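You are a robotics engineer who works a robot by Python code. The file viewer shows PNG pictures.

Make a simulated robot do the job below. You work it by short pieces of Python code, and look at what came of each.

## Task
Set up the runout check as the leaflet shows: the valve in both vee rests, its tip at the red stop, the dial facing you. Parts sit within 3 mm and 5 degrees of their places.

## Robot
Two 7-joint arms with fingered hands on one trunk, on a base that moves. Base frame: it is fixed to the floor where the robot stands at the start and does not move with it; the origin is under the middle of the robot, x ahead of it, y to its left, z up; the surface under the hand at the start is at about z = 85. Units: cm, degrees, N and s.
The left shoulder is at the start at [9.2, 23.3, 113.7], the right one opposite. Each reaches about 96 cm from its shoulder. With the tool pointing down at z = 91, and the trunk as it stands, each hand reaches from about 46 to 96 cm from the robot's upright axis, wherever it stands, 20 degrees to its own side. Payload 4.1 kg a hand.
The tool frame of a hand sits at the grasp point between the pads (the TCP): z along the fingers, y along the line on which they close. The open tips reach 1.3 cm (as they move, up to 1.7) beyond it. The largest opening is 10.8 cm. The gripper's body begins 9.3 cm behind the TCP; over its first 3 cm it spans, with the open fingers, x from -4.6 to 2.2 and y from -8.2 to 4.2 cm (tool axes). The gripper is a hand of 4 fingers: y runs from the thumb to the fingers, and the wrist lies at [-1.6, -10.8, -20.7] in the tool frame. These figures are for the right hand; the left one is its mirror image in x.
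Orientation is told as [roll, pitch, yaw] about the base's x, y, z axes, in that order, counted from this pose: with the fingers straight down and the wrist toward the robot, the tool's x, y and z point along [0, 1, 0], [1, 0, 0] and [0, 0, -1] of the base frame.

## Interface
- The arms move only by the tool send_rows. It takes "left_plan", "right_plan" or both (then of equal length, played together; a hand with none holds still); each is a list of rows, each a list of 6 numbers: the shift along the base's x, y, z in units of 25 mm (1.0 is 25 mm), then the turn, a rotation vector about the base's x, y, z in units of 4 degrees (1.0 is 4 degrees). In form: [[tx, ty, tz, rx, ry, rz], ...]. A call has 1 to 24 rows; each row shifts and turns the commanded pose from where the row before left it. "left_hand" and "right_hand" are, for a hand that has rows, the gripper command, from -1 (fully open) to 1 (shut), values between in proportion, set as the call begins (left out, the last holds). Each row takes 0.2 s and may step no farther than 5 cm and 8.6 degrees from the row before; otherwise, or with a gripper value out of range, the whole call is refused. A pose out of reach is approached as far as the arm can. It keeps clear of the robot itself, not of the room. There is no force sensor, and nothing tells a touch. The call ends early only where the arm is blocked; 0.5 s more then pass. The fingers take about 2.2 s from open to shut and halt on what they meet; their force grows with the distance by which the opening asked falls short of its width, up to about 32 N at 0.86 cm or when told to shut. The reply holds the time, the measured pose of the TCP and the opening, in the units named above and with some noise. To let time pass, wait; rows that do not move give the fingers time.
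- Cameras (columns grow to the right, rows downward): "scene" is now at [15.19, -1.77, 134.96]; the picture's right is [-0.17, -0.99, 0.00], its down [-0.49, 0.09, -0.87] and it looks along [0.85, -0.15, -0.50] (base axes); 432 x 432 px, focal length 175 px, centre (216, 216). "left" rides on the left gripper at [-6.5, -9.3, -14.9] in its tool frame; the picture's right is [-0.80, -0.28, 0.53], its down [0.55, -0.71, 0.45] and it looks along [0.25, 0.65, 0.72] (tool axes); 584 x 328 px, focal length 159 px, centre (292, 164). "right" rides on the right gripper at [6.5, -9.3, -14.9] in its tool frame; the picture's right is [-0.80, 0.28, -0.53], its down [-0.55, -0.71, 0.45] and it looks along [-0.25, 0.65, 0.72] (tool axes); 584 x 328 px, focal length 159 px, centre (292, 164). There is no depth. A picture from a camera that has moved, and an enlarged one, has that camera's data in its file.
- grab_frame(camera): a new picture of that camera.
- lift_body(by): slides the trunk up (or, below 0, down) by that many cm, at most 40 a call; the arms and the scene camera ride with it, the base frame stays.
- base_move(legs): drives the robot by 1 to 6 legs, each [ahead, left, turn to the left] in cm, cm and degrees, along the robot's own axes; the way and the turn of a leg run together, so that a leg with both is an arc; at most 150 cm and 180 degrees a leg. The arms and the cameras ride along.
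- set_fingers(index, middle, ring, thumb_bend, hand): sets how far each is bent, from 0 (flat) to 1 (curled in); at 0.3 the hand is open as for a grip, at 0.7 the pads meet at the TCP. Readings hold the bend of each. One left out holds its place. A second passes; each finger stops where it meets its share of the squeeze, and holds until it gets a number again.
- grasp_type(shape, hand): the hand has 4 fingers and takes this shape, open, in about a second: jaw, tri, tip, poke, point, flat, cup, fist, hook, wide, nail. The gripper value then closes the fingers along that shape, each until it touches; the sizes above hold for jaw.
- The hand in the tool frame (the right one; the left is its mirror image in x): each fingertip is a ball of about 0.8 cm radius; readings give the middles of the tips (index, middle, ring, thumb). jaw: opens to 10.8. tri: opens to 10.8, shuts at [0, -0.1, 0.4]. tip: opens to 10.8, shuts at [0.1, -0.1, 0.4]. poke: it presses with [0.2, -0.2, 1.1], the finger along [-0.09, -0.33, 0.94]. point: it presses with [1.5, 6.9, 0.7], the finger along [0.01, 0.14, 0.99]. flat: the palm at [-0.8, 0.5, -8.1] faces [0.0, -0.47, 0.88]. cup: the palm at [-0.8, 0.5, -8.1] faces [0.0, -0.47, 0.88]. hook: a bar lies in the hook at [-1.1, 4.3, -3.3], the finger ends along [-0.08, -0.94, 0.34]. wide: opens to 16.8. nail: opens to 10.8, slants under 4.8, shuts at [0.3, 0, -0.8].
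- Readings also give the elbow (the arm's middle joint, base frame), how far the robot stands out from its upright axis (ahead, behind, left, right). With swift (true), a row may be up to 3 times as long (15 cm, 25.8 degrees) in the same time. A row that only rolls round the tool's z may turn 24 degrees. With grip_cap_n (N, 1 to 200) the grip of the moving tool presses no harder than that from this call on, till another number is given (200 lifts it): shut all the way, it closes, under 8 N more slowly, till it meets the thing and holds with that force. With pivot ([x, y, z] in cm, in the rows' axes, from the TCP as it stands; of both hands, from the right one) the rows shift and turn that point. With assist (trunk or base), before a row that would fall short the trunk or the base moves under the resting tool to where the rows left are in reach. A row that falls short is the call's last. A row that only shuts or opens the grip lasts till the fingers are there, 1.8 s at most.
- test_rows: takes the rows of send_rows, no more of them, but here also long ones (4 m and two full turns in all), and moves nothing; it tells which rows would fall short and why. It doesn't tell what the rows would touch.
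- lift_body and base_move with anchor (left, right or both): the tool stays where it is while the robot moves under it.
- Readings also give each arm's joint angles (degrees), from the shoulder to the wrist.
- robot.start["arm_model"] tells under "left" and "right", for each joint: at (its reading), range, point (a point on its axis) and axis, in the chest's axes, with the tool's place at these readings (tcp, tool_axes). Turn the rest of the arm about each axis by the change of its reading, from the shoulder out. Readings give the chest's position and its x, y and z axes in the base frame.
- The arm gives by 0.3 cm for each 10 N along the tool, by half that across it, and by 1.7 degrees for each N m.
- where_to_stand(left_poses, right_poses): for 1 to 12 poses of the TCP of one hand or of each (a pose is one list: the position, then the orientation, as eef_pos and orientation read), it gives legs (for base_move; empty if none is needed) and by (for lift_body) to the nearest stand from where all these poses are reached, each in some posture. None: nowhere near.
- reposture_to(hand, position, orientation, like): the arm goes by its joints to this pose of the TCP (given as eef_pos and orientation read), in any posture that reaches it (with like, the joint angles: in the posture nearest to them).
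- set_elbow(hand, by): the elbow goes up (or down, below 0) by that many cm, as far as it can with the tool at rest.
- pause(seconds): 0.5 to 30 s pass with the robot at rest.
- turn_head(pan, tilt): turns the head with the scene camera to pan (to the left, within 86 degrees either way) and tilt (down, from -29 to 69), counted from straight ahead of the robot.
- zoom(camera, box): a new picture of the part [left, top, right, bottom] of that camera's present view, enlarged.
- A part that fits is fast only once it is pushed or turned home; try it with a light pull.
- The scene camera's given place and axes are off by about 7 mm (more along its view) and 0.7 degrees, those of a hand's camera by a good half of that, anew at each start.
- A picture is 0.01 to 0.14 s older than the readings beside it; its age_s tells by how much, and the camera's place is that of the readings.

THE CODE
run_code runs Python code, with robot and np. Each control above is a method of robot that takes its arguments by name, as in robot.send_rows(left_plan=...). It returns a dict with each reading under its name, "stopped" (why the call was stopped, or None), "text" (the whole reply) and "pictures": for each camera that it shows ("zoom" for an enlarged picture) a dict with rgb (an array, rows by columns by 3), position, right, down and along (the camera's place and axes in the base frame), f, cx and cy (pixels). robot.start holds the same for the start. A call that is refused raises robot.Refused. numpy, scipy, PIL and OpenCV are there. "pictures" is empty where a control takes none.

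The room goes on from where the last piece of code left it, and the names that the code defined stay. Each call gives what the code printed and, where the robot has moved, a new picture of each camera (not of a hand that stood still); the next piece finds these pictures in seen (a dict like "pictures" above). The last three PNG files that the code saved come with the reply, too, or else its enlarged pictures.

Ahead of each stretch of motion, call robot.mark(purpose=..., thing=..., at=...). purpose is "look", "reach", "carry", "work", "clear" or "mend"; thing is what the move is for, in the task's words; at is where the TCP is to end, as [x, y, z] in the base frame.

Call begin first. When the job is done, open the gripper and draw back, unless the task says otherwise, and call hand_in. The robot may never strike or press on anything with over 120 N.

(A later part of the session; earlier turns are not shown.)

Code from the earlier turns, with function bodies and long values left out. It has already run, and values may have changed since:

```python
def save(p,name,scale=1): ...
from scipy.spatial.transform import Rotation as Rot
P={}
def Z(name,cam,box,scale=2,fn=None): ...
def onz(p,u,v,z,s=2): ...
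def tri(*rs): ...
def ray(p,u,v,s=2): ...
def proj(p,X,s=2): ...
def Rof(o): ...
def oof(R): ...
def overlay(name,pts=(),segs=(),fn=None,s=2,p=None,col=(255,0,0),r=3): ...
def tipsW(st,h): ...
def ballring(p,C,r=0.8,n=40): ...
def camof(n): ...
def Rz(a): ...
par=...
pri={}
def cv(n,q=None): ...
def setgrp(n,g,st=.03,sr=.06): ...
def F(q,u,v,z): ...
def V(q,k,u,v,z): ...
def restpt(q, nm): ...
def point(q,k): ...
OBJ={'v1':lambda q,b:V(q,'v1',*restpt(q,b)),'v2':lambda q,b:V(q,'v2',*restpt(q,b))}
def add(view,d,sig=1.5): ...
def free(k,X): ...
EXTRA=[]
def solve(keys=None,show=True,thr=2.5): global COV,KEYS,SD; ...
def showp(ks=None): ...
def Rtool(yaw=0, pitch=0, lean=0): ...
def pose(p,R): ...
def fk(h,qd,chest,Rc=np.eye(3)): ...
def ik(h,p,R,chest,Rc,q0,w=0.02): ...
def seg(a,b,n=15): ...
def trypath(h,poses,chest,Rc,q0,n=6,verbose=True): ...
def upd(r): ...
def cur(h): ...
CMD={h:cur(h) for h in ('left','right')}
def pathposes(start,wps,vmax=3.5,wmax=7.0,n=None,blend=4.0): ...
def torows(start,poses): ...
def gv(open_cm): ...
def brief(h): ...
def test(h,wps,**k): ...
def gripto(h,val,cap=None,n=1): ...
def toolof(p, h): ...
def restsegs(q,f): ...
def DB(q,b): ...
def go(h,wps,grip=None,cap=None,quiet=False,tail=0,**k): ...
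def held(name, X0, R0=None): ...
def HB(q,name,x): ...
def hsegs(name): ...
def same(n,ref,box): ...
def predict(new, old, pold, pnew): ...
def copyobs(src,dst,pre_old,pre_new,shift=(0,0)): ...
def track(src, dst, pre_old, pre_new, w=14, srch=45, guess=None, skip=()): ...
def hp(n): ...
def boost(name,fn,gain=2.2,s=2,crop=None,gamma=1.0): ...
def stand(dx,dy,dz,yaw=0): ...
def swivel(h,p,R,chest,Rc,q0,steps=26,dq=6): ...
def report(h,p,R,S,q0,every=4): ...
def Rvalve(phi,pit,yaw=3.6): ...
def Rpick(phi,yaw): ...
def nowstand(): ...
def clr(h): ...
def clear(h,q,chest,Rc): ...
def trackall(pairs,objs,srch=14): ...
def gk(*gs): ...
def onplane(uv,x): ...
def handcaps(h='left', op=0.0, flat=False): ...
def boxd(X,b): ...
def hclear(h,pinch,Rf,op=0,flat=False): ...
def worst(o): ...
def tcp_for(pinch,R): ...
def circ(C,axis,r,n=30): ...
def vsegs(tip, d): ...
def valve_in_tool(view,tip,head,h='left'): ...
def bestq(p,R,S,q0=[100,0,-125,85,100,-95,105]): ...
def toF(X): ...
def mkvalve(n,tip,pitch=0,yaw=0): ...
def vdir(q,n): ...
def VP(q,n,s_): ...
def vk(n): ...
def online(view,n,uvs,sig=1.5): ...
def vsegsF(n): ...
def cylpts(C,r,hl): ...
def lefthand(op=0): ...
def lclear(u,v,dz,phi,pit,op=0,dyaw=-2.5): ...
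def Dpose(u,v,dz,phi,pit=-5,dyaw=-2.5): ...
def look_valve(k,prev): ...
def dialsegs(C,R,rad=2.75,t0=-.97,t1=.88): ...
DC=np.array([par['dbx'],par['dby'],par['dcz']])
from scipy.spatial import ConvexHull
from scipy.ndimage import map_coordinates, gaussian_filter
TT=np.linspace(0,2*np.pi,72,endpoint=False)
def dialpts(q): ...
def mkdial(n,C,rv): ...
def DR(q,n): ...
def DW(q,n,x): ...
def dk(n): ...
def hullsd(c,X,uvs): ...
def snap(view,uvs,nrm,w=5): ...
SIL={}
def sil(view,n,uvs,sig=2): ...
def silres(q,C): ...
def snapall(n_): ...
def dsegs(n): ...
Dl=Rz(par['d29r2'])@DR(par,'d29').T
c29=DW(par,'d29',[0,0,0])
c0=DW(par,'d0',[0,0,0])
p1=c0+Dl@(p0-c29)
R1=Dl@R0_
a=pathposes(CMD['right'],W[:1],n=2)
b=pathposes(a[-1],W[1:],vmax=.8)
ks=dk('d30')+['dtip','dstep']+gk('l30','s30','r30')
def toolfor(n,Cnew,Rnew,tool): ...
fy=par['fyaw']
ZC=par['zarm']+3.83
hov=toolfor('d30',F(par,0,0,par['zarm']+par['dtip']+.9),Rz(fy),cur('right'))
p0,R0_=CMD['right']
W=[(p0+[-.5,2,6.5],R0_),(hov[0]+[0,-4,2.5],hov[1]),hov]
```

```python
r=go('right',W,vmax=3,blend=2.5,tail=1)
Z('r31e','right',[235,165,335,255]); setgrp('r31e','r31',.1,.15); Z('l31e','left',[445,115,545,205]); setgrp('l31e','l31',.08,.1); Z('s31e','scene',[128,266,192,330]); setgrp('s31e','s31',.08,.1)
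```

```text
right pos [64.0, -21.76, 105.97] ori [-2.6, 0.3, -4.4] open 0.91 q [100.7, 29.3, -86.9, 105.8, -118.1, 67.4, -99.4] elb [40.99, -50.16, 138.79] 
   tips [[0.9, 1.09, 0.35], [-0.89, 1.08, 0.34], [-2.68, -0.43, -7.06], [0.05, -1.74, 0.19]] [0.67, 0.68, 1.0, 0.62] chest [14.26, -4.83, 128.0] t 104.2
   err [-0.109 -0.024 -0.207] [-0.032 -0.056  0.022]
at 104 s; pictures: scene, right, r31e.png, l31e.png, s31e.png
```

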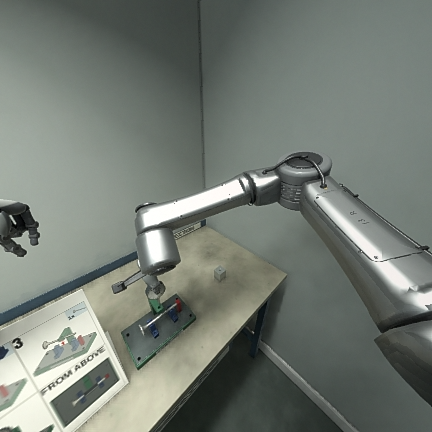

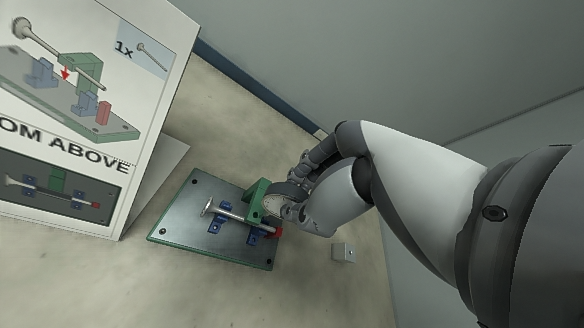

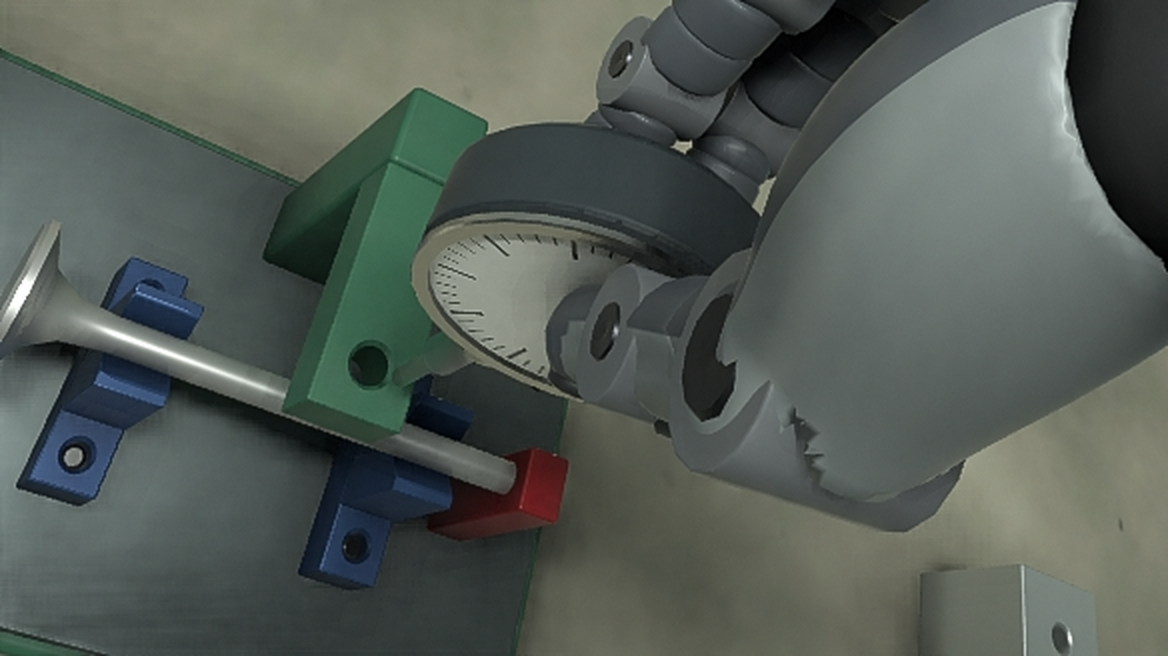

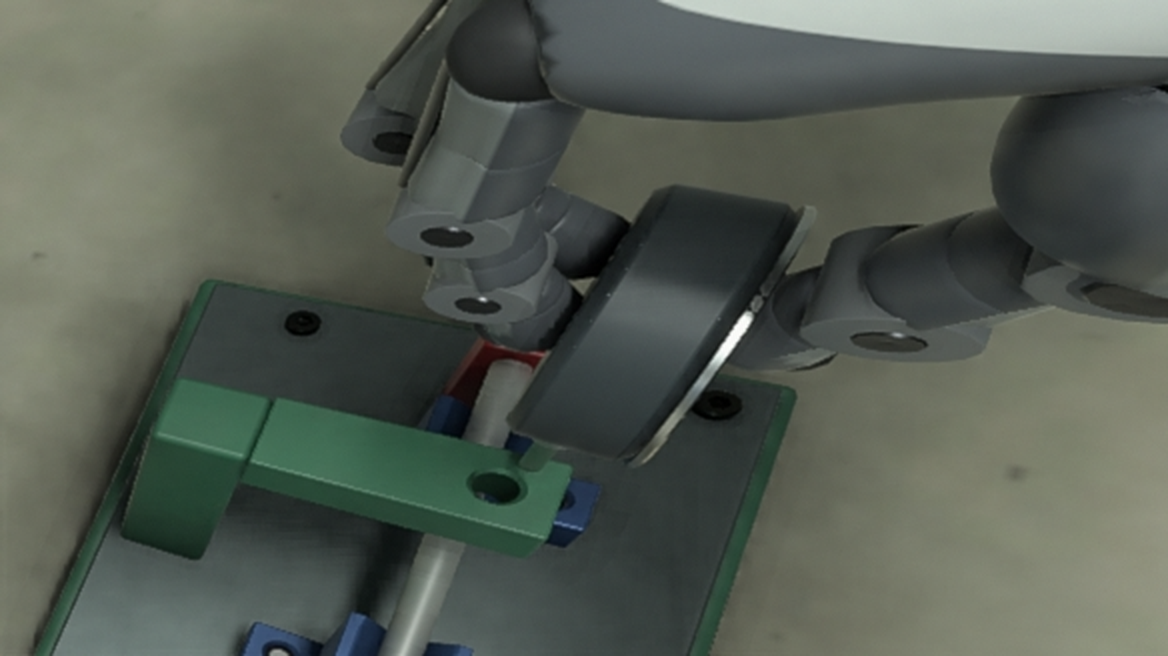

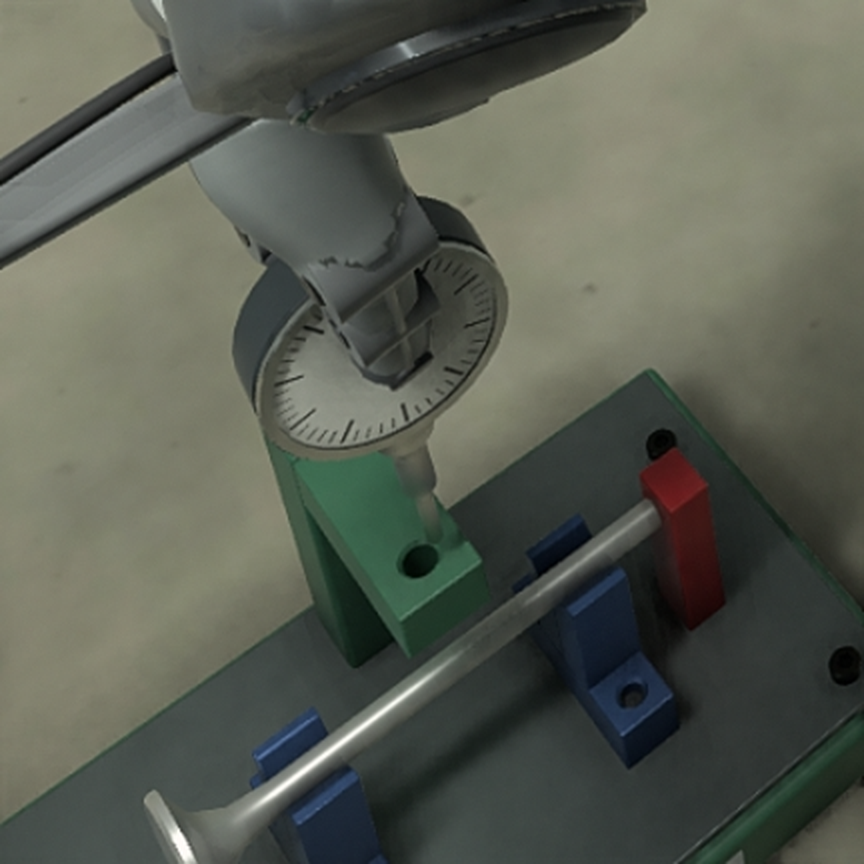

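```python
mkdial('d31',F(par,0,-.2,105),[0,0,-2])
sil('r31e','d31',[(465,152),(500,131),(560,123),(730,186),(755,208),(437,205),(413,260),(420,305),(450,340),(510,375)],2)
sil('l31e','d31',[(672,185),(730,193),(780,203),(815,210),(790,265),(710,378),(665,440),(640,464),(590,450),(515,428),(525,390),(645,205)],2.5)
sil('s31e','d31',[(250,290),(234,335),(238,375),(265,430),(300,457),(350,457),(455,400),(490,352),(508,295),(497,258),(460,212),(430,197)],2.5)
add('r31e',{'d31:tip':(401,378),'d31:step':(442,357),'hole':(369,364),'armTLF':(302,399),'armTRF':(402,431),'armBLF':(282,410),'armBRF':(371,443),'pinLF':(75,456),'postTLB':(416,87),'stopTLF':(519,509),'stopTRF':(558,521),'stopTRB':(569,458),'stopTLB':(531,448),'hR:h-':(357,545)},2)
add('l31e',{'d31:tip':(531,464),'hole':(497,486),'armTLF':(546,539),'armTRF':(573,465),'armBLF':(526,559),'postTLB':(153,433),'scrRB':(303,321),'scrRF':(718,402)},2)
add('s31e',{'d31:tip':(434,538),'d31:step':(423,484),'hole':(419,560),'armTLF':(399,618),'armTRF':(481,562),'armBLF':(409,658),'armBRF':(487,600),'stopTLF':(673,511),'stopTRF':(709,485),'stopTRB':(676,447),'stopTLB':(640,473),'scrRF':(845,662),'hR:h-':(632,693)},2)
ks=dk('d31')+gk('l31','s31','r31')
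solve(ks,show=False); snapall('d31'); solve(ks,show=False); showp(ks[:6]); print(np.round(silres(par,{})[-34:],1))
def dinfo(n): print(n,'centre',toF(DW(par,n,[0,0,0])),'tip',toF(DW(par,n,[0,0,-par['dtip']])),'step',toF(DW(par,n,[0,0,-par['dstep']])),'rot',[round(par[f'{n}r{i}'],2) for i in range(3)])
dinfo('d31')
overlay('r31e',[point(par,'hole')],dsegs('d31'),p=cv('r31e'),fn='a.png'); overlay('l31e',[point(par,'hole')],dsegs('d31'),p=cv('l31e'),fn='b.png'); overlay('s31e',[point(par,'hole')],dsegs('d31'),p=cv('s31e'),fn='c.png')
```

```text
d31x=63.75(0.02) d31y=-21.68(0.02) d31z=105.06(0.04) d31r0=-1.56(0.21) d31r1=1.63(0.17) d31r2=-2.99(0.36)
[-0.4  0.5  0.4  0.6  0.4 -0.3 -1.   0.2  0.7  0.9 -0.3 -1.  -1.1 -0.1  0.3 -0.8  0.1  0.1 -0.5 -0.6 -0.2 -0.1 -0.2 -0.4 -0.3  0.7  0.   0.4  0.6 -2.9  0.1  0.3 -0.2
 -0.3]
d31 centre [ -0.089  -0.241 105.064] tip [-0.332 -0.425 97.322] step [-0.269 -0.377 99.328] rot [-1.56, 1.63, -2.99]
at 104 s; pictures: a.png, b.png, c.png
```

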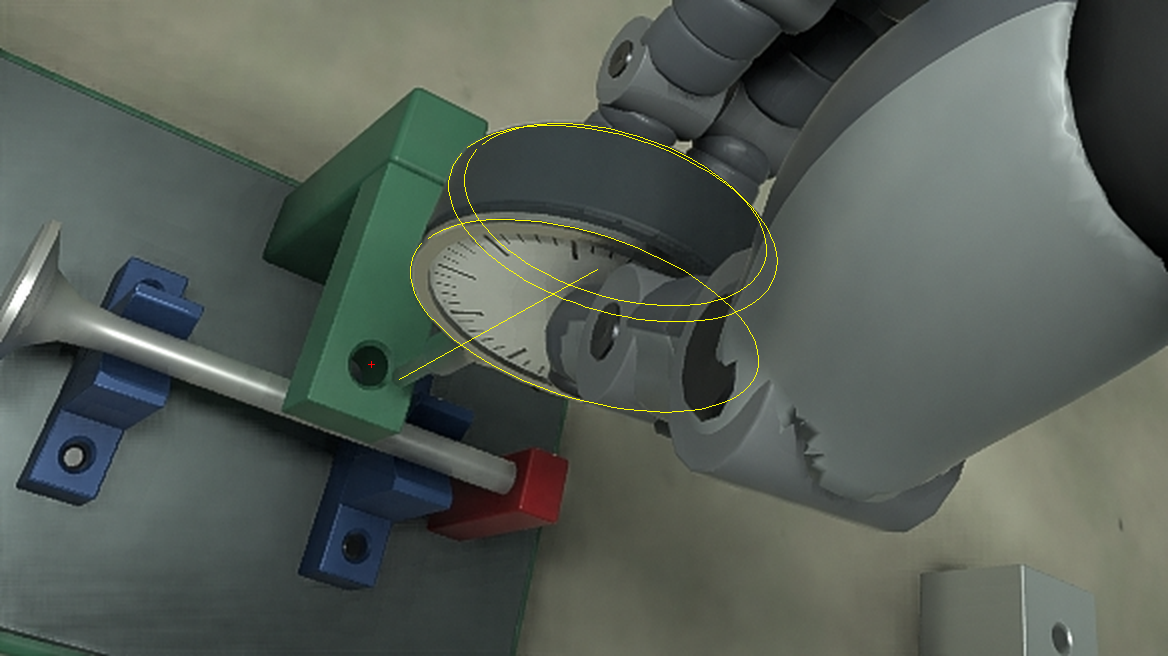

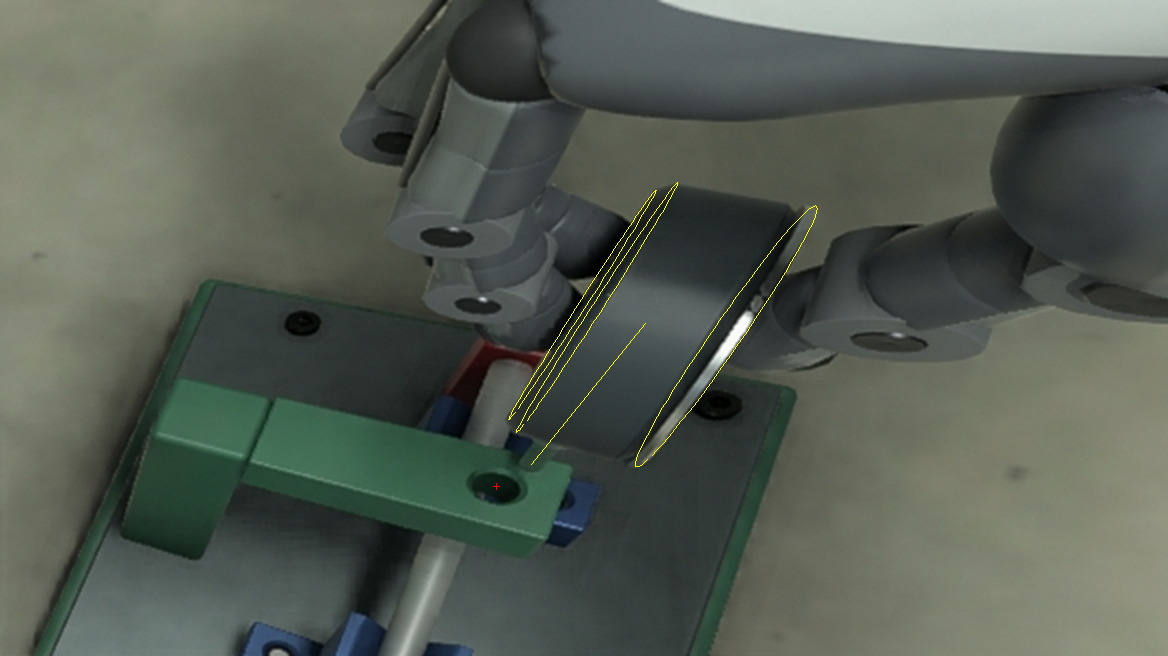

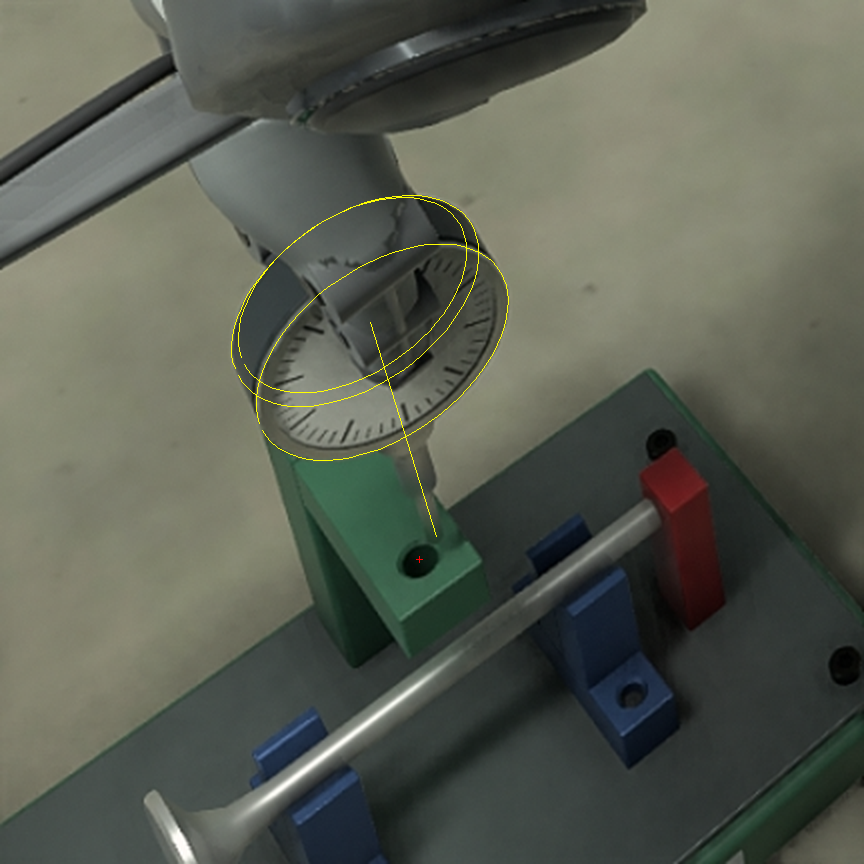

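```python
tg=toolfor('d31',F(par,0,0,par['zarm']+par['dtip']+.35),Rz(fy),CMD['right']); print(tg[0],oof(tg[1]))
r=go('right',[tg],n=3,tail=1)
def look_dial(k,prev,C,rv):
    Z(f'r{k}e','right',[235,165,335,255]); setgrp(f'r{k}e',f'r{k}',.1,.15); Z(f'l{k}e','left',[445,115,545,205]); setgrp(f'l{k}e',f'l{k}',.08,.1); Z(f's{k}e','scene',[128,266,192,330]); setgrp(f's{k}e',f's{k}',.08,.1)
    trackall([(f'{c}{prev}e',f'{c}{k}e') for c in 'rls'],[('',''),('hR','hR')],srch=12)
    solve(gk(f'r{k}',f'l{k}',f's{k}'),show=False)
    mkdial(f'd{k}',C,rv)
look_dial(32,31,F(par,0,0,par['zarm']+par['dtip']+.35),[0,0,fy])
for c,fn in zip('rls',['a.png','b.png','c.png']): overlay(c+'32e',[point(par,'hole')],dsegs('d32'),p=cv(c+'32e'),fn=fn)
```

```text
[ 64.157 -21.481 105.752] [-0.975 -1.229  2.141]
right pos [63.9, -21.58, 105.58] ori [-0.8, -1.0, 2.0] open 0.91 q [99.0, 31.4, -86.8, 106.9, -119.7, 61.5, -104.3] elb [40.3, -52.06, 137.85] 
   tips [[0.9, 1.09, 0.35], [-0.89, 1.08, 0.34], [-2.68, -0.43, -7.06], [0.05, -1.74, 0.19]] [0.67, 0.68, 1.0, 0.62] chest [14.28, -4.81, 128.0] t 105.5
   err [-0.257 -0.099 -0.172] [ 0.167  0.235 -0.138]
tracked {'r32e': 10, 'l32e': 5, 's32e': 9}
at 106 s; pictures: scene, right, a.png, b.png, c.png
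```

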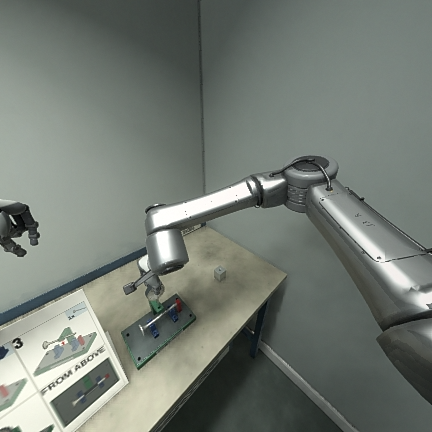

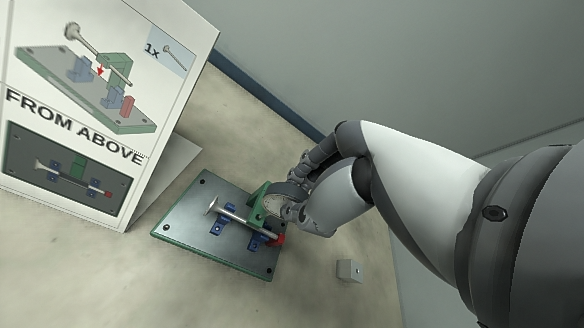

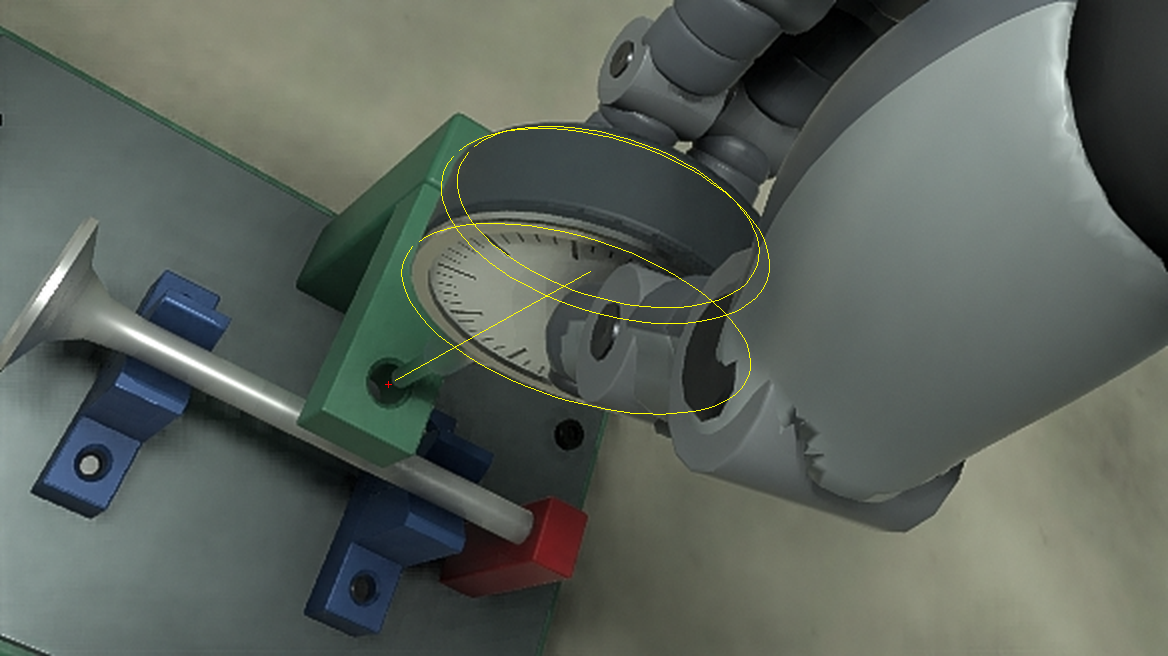

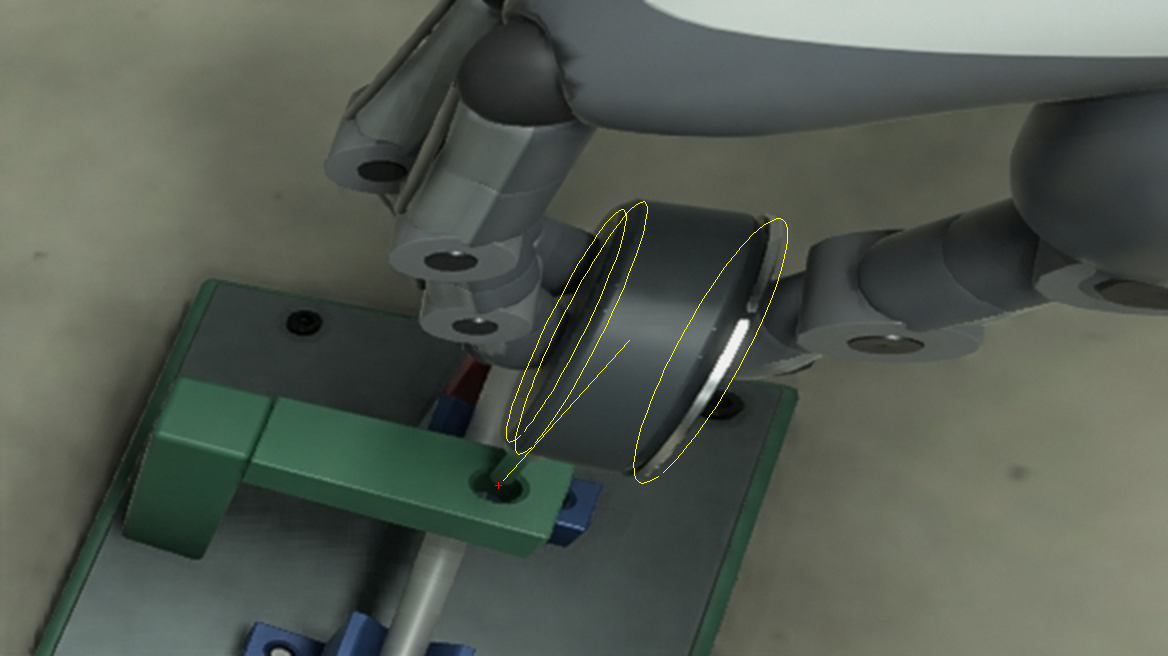

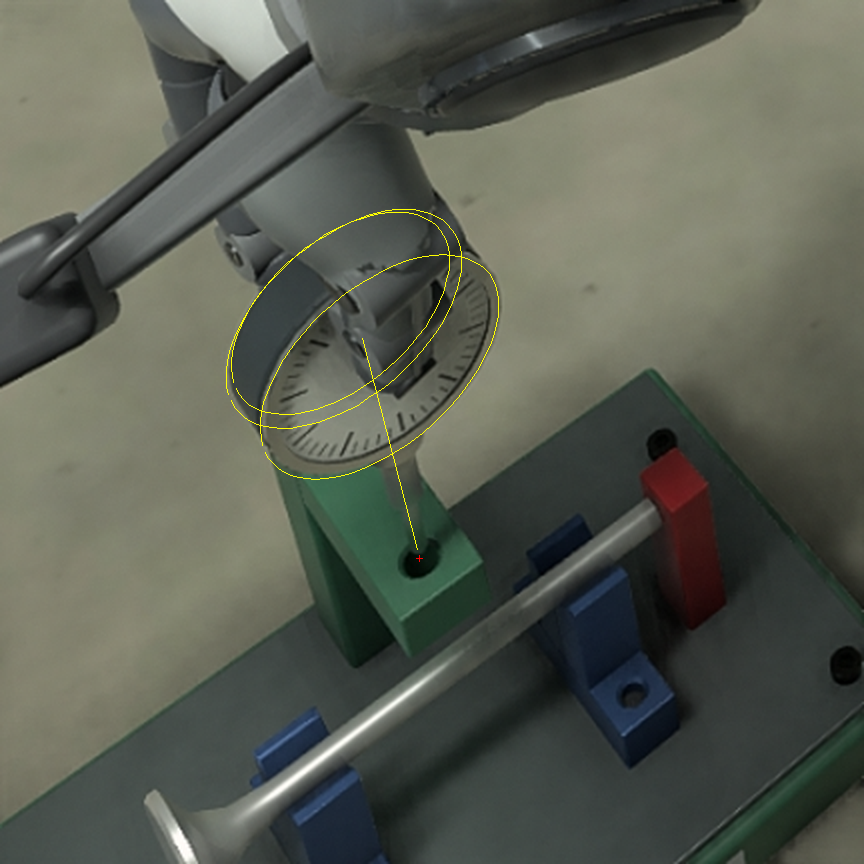

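```python
def carry_sil(prev,k,w=9):
    for c in 'rls':
        uv,sg=SIL[(f'{c}{prev}e',f'd{prev}')]
        if c=='r': SIL[(f'r{k}e',f'd{k}')]=[uv.copy(),sg]; continue
        X0=proj(cv(f'{c}{prev}e'),DW(par,f'd{prev}',dialpts(par))); X1=proj(cv(f'{c}{k}e'),DW(par,f'd{k}',dialpts(par)))
        j=np.linalg.norm(uv[:,None]-X0[None],axis=2).argmin(1); nu=uv+X1[j]-X0[j]
        sd,nr=hullsd(cv(f'{c}{k}e'),DW(par,f'd{k}',dialpts(par)),nu)
        SIL[(f'{c}{k}e',f'd{k}')]=[snap(f'{c}{k}e',nu-sd[:,None]*nr,nr,w),sg]
add('r32e',{'d32:tip':(401,378),'d32:step':(442,357)},2); add('l32e',{'d32:tip':(502,477)},3); add('s32e',{'d32:tip':(420,545)},3)
carry_sil(31,32)
ks=dk('d32')+gk('l32','s32','r32'); solve(ks,show=False); snapall('d32'); solve(ks,show=False); dinfo('d32'); print(np.round(silres(par,{})[-34:],1))
for c,fn in zip('rls',['a.png','b.png','c.png']): overlay(c+'32e',[point(par,'hole')],dsegs('d32'),p=cv(c+'32e'),fn=fn)
```

```text
d32 centre [  0.085  -0.071 104.654] tip [ 0.056 -0.077 96.906] step [ 0.063 -0.075 98.913] rot [-0.04, 0.22, 3.25]
[-0.4  0.3  0.4  0.6  0.5 -0.2 -1.4  0.2  0.6  1.  -0.2 -0.4 -0.6  0.4  0.5 -0.4  0.1  0.6 -1.   2.5  0.5  0.1 -0.8 -0.9 -0.6 -0.1 -0.   0.8 -1.3 -1.8 -3.5 -0.2  3.
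 -6. ]
at 106 s; pictures: a.png, b.png, c.png
```

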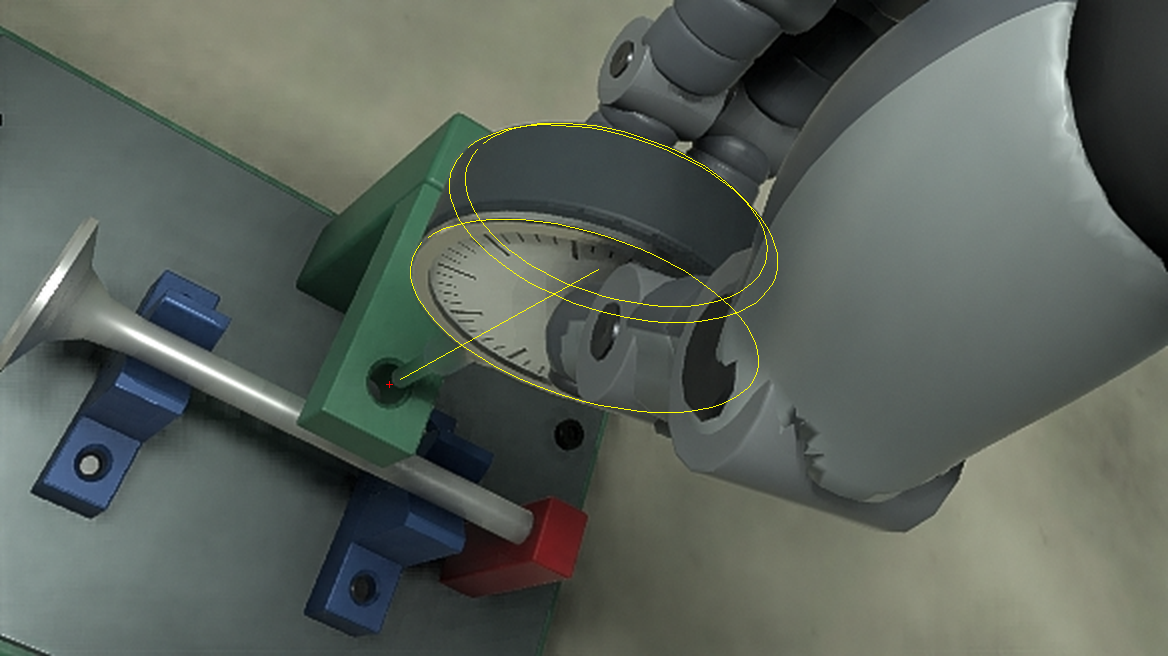

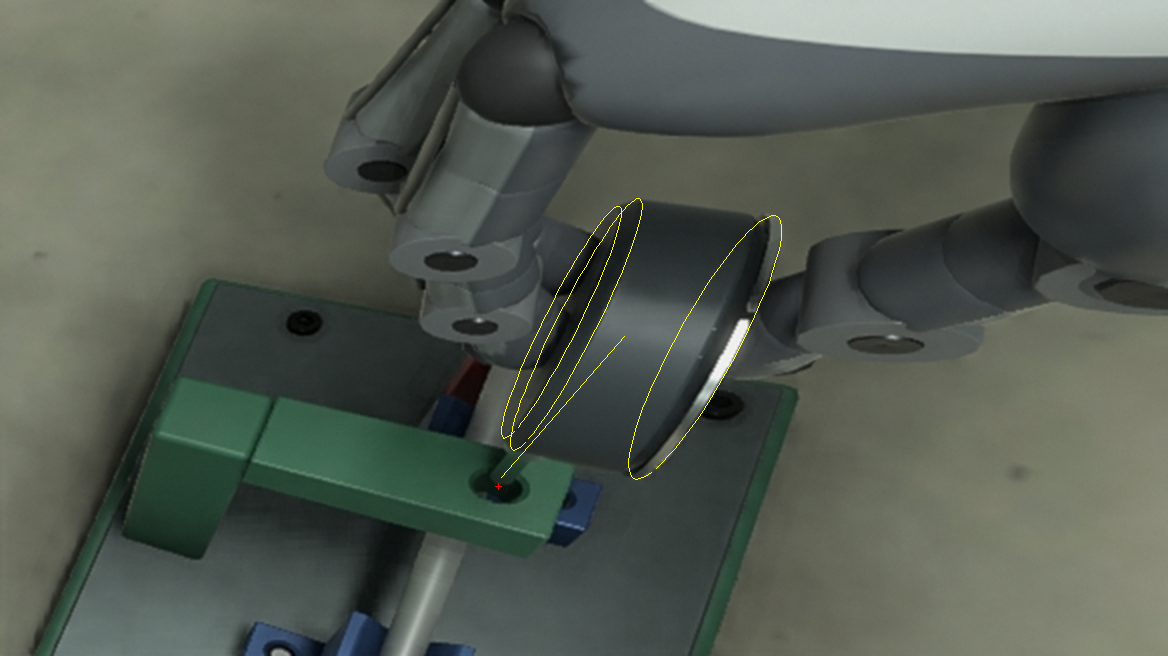

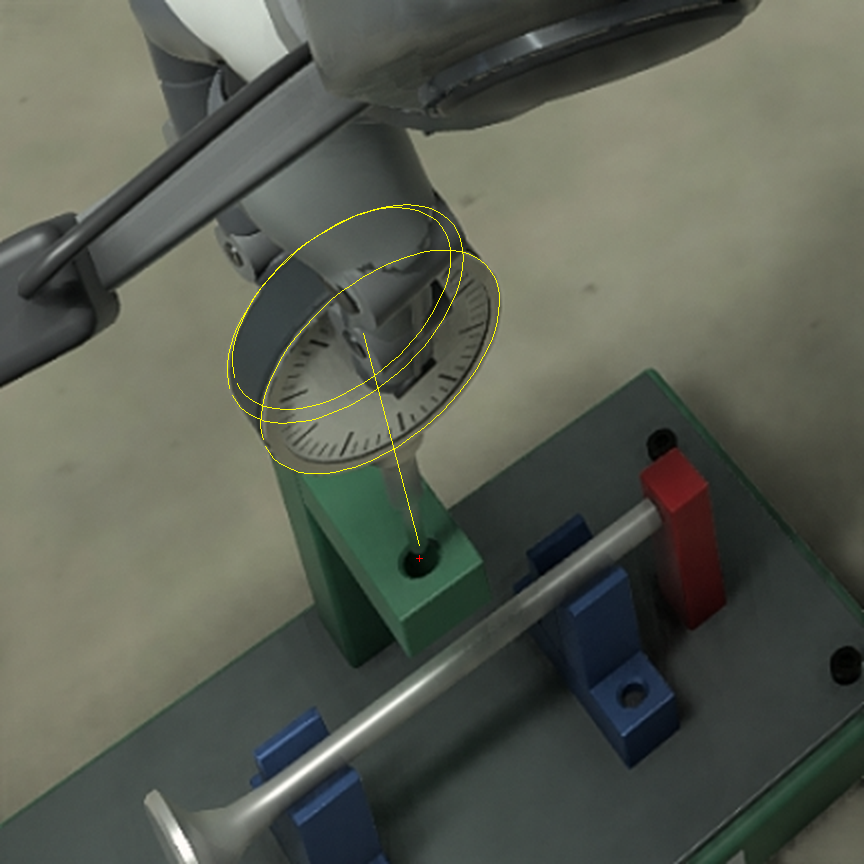

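```python
p0,R0_=CMD['right']; d=Rz(fy)@[-.05,.07,0]; R1=Rz(.3)@R0_
r=go('right',[(p0+d+[0,0,-.4],R1),(p0+d+[0,0,-3.7],R1)],vmax=.6,blend=.1,tail=1)
look_dial(33,32,F(par,0,0,104.65-3.7),[0,0,fy])
for c,fn in zip('rls',['a.png','b.png','c.png']): overlay(c+'33e',[],dsegs('d33')[:3],p=cv(c+'33e'),fn=fn)
```

```text
right pos [64.19, -21.49, 101.94] ori [-0.9, -0.9, 2.5] open 0.86 q [96.4, 29.4, -89.4, 106.1, -124.1, 60.0, -102.3] elb [41.08, -51.67, 136.04] 
   tips [[1.61, 0.8, 0.26], [-0.91, 1.27, 0.39], [-2.68, -0.43, -7.06], [0.02, -1.7, 0.25]] [0.69, 0.67, 1.0, 0.62] chest [14.2, -4.84, 128.2] t 107.8
   err [ 0.087 -0.076 -0.112] [0.061 0.332 0.06 ]
tracked {'r33e': 4, 'l33e': 3, 's33e': 7}
at 108 s; pictures: scene, right, a.png, b.png, c.png
```

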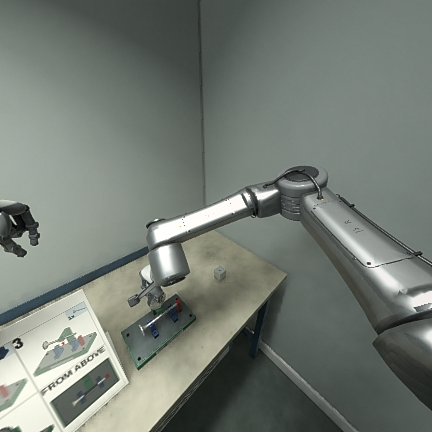

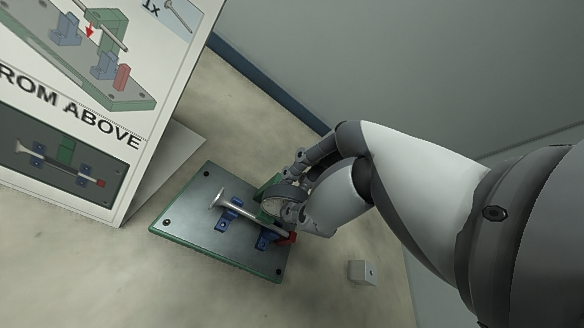

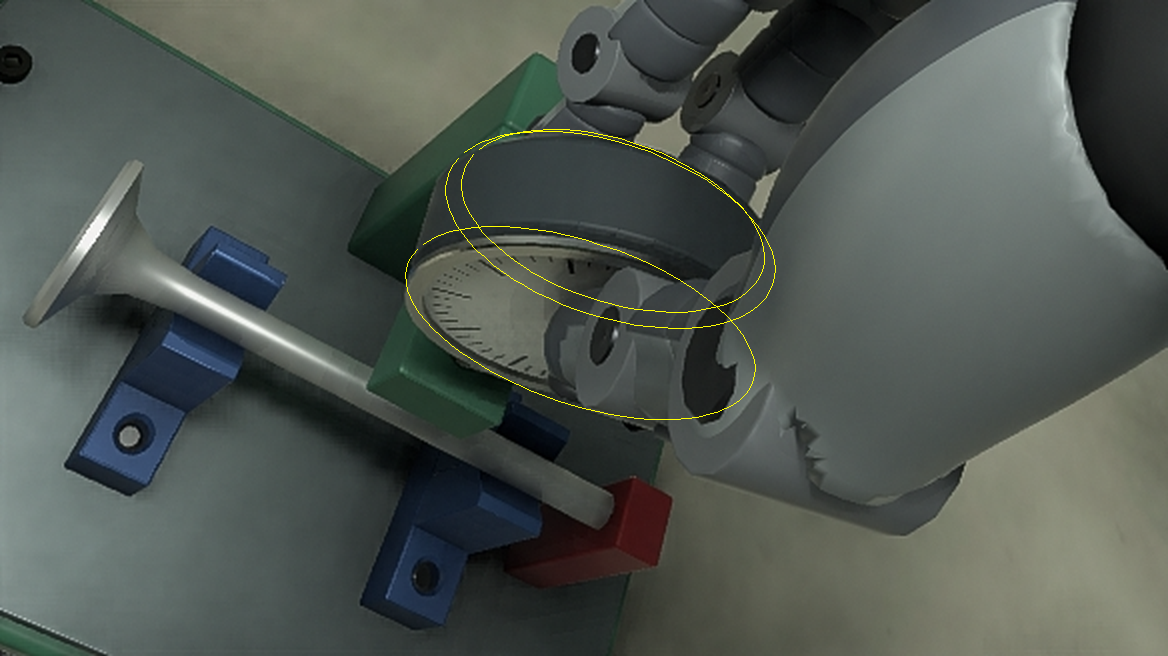

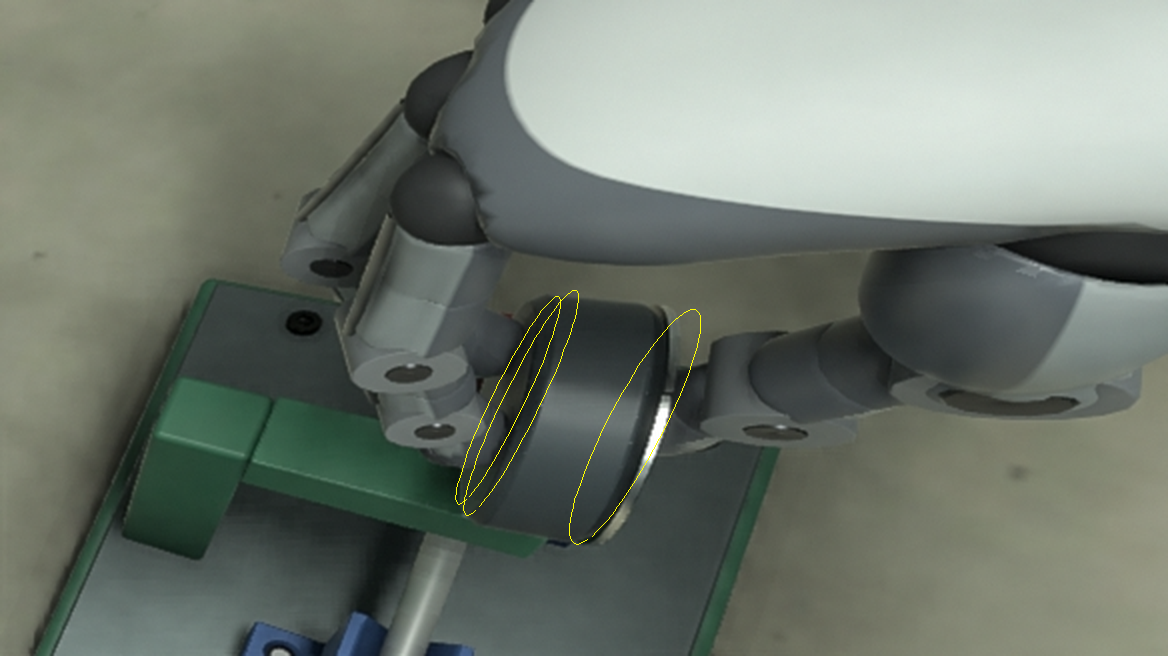

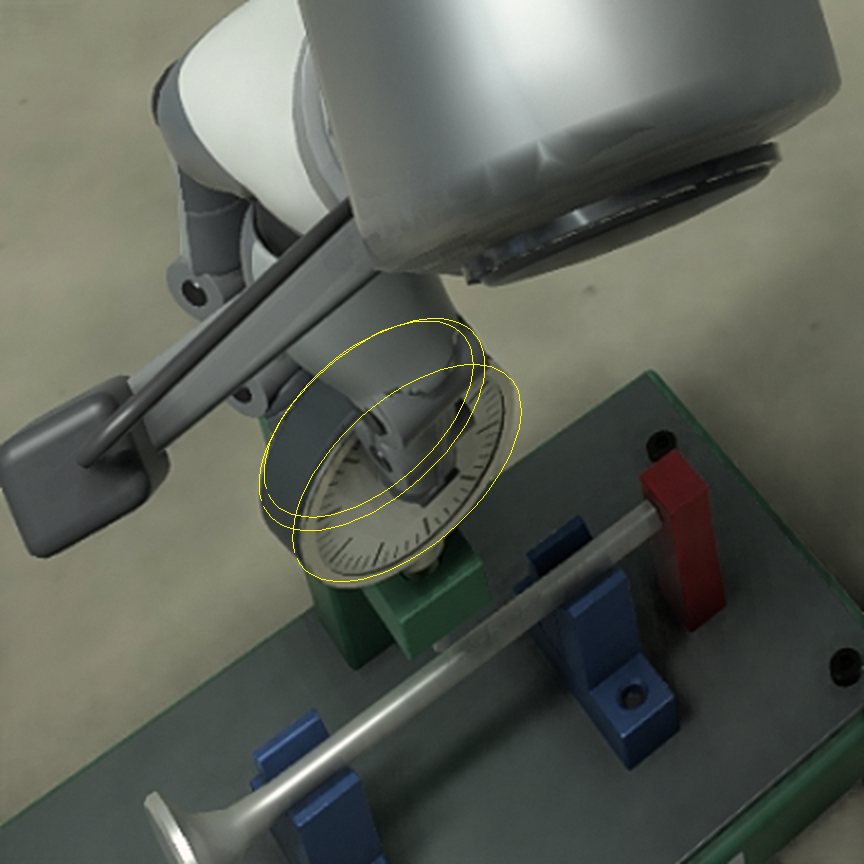

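```python
sil('r33e','d33',[(455,168),(490,146),(550,133),(730,190),(755,210),(430,215),(408,275),(410,305),(440,342),(500,375)],2)
sil('l33e','d33',[(560,295),(600,299),(640,303),(665,307),(668,400),(645,480),(620,525),(595,545),(540,535),(485,525),(465,490),(530,310)],2.5)
sil('s33e','d33',[(275,430),(262,470),(262,505),(285,552),(320,583),(350,589),(460,523),(500,472),(520,415),(508,368)],2.5)
add('r33e',{'armTLF':(394,367),'armTRF':(503,421),'armBLF':(366,389),'armBRF':(460,437),'postTLB':(535,53),'stopTLF':(614,545),'stopTRF':(657,566),'stopTRB':(673,498),'stopTLB':(634,476),'pinLF':(129,436),'scrLB':(12,62)},2)
def oncol(n,z,sig=.05):  # the stem passes through the hole
    EXTRA.append(lambda q,C,n=n:(lambda a,b:((a+(b-a)*(z-a[2])/(b[2]-a[2]))-F(q,0,0,z))[:2]/sig)(DW(q,n,[0,0,0]),DW(q,n,[0,0,-5])))
oncol('d33',95.9); pri['d33r0']=(0,1.5); pri['d33r1']=(0,1.5)
ks=dk('d33')+gk('l33','s33','r33'); solve(ks,show=False); snapall('d33'); solve(ks,show=False); dinfo('d33'); showp(dk('d33')); print(np.round(silres(par,{})[-32:],1))
for c,fn in zip('rls',['a.png','b.png','c.png']): overlay(c+'33e',[],dsegs('d33'),p=cv(c+'33e'),fn=fn)
```

```text
d33 centre [  0.052   0.017 100.835] tip [-0.108 -0.008 93.089] step [-0.067 -0.002 95.096] rot [-0.07, 1.2, 9.28]
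d33x=63.88(0.03) d33y=-21.41(0.02) d33z=100.83(0.05) d33r0=-0.07(0.58) d33r1=1.20(0.37) d33r2=9.28(0.69)
[-0.3 -0.2 -0.9  1.4  1.3  0.7 -0.6  0.2  0.8  0.2 -0.7 -0.4 -0.4 -1.7 -0.7 -0.2  0.9 -2.1 -0.7 -0.6  0.5 -3.   0.3  0.2  0.4  0.8 -0.4  0.3 -0.5  2.  -0.2 -0.3]
at 108 s; pictures: a.png, b.png, c.png
```

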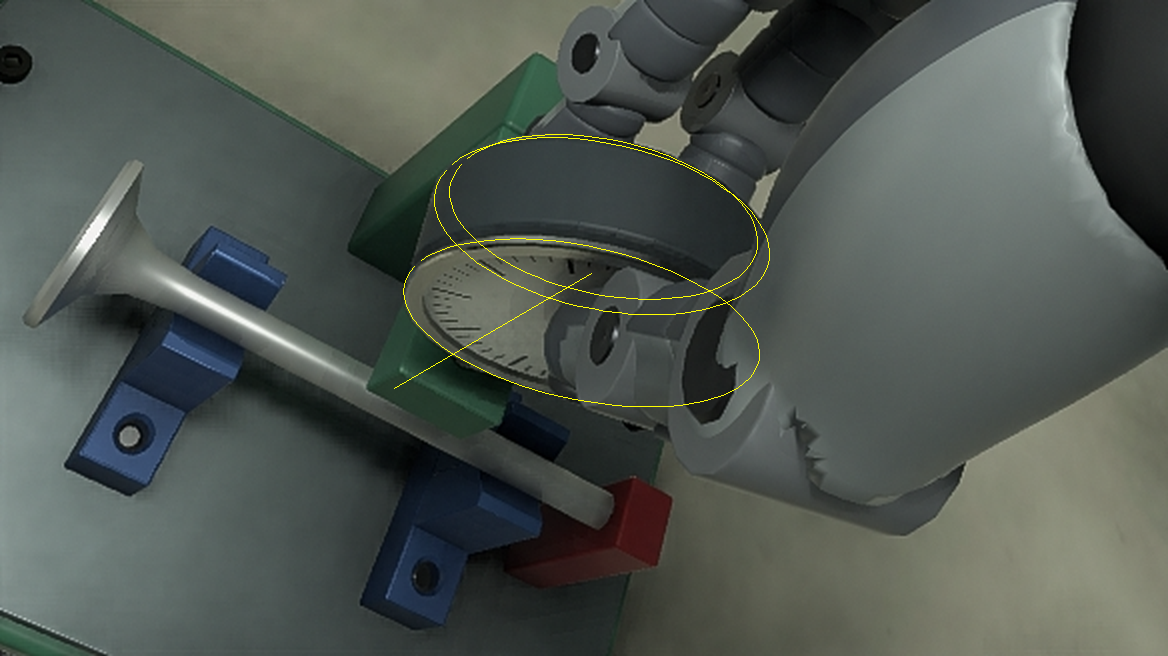

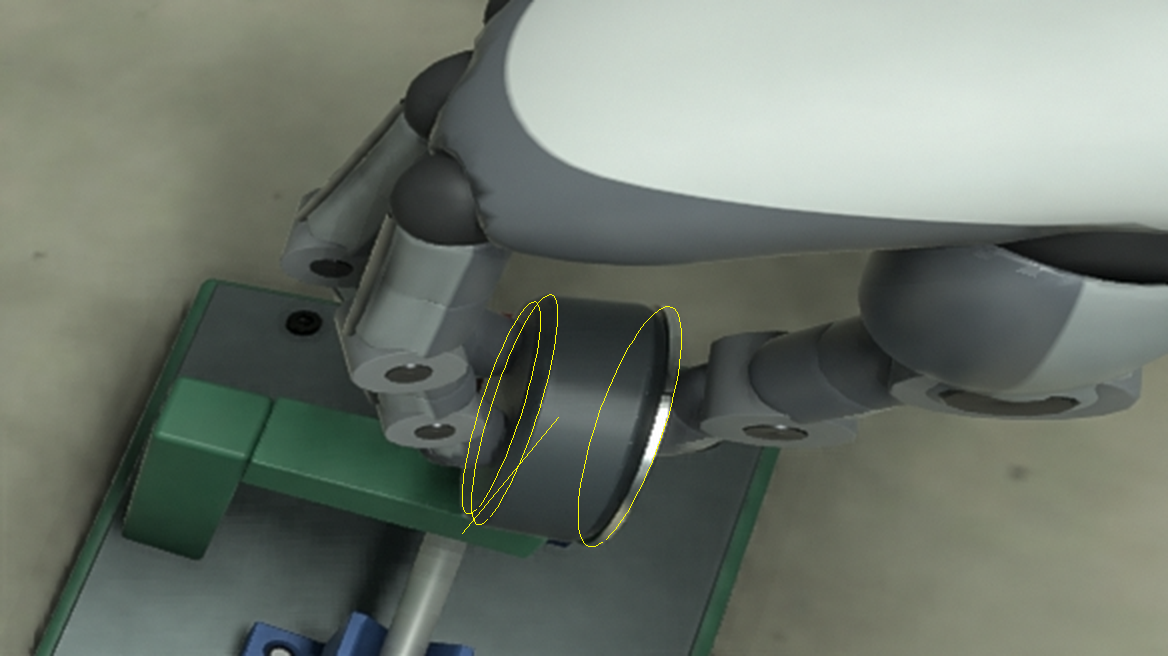

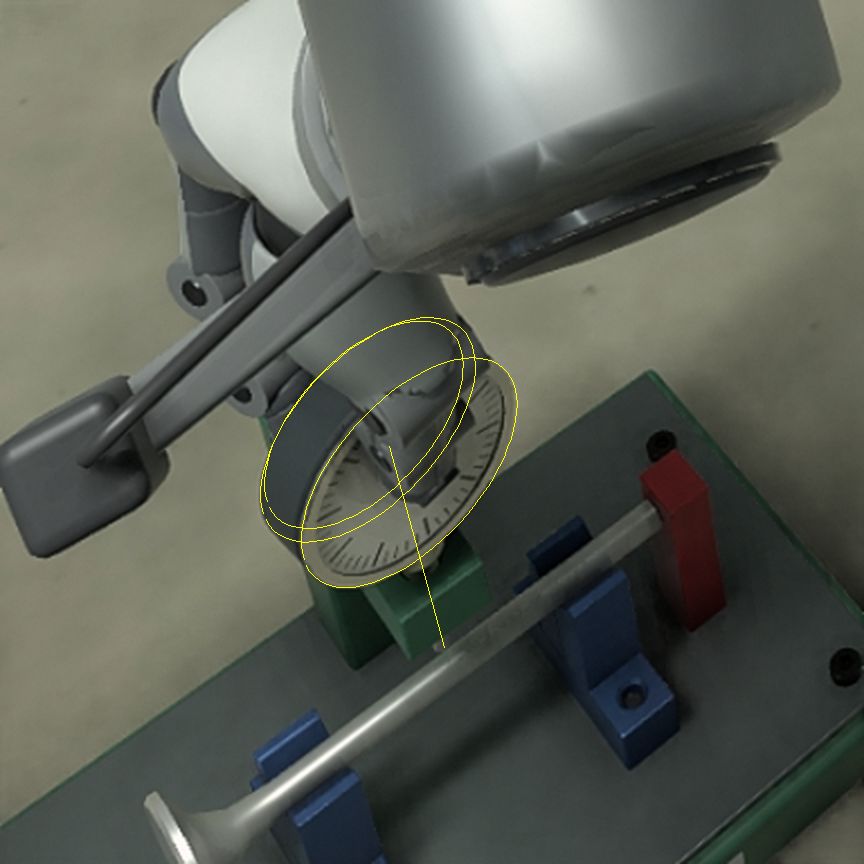

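```python
p0,R0_=CMD['right']
r=go('right',[(p0+[-.08,0,-.5],R0_)],n=3,cap=6,grip=1,tail=3)
look_dial(34,33,F(par,0,0,100.38),[0,0,6])
for c,fn in zip('rls',['a.png','b.png','c.png']): overlay(c+'34e',[],dsegs('d34')[:1],p=cv(c+'34e'),fn=fn)
```

```text
right pos [63.99, -21.44, 101.52] ori [-0.8, -1.0, 2.5] open 1.29 q [96.0, 29.3, -89.6, 106.4, -124.8, 60.0, -101.8] elb [41.09, -51.45, 135.64] 
   tips [[0.87, 1.13, 0.5], [-0.97, 1.23, 0.5], [-2.68, -0.43, -7.06], [-0.1, -1.83, 0.28]] [0.67, 0.66, 1.0, 0.63] chest [14.18, -4.81, 128.2] t 109.5
   err [-0.033 -0.026 -0.032] [0.165 0.236 0.062]
tracked {'r34e': 12, 'l34e': 3, 's34e': 7}
at 110 s; pictures: scene, right, a.png, b.png, c.png
```

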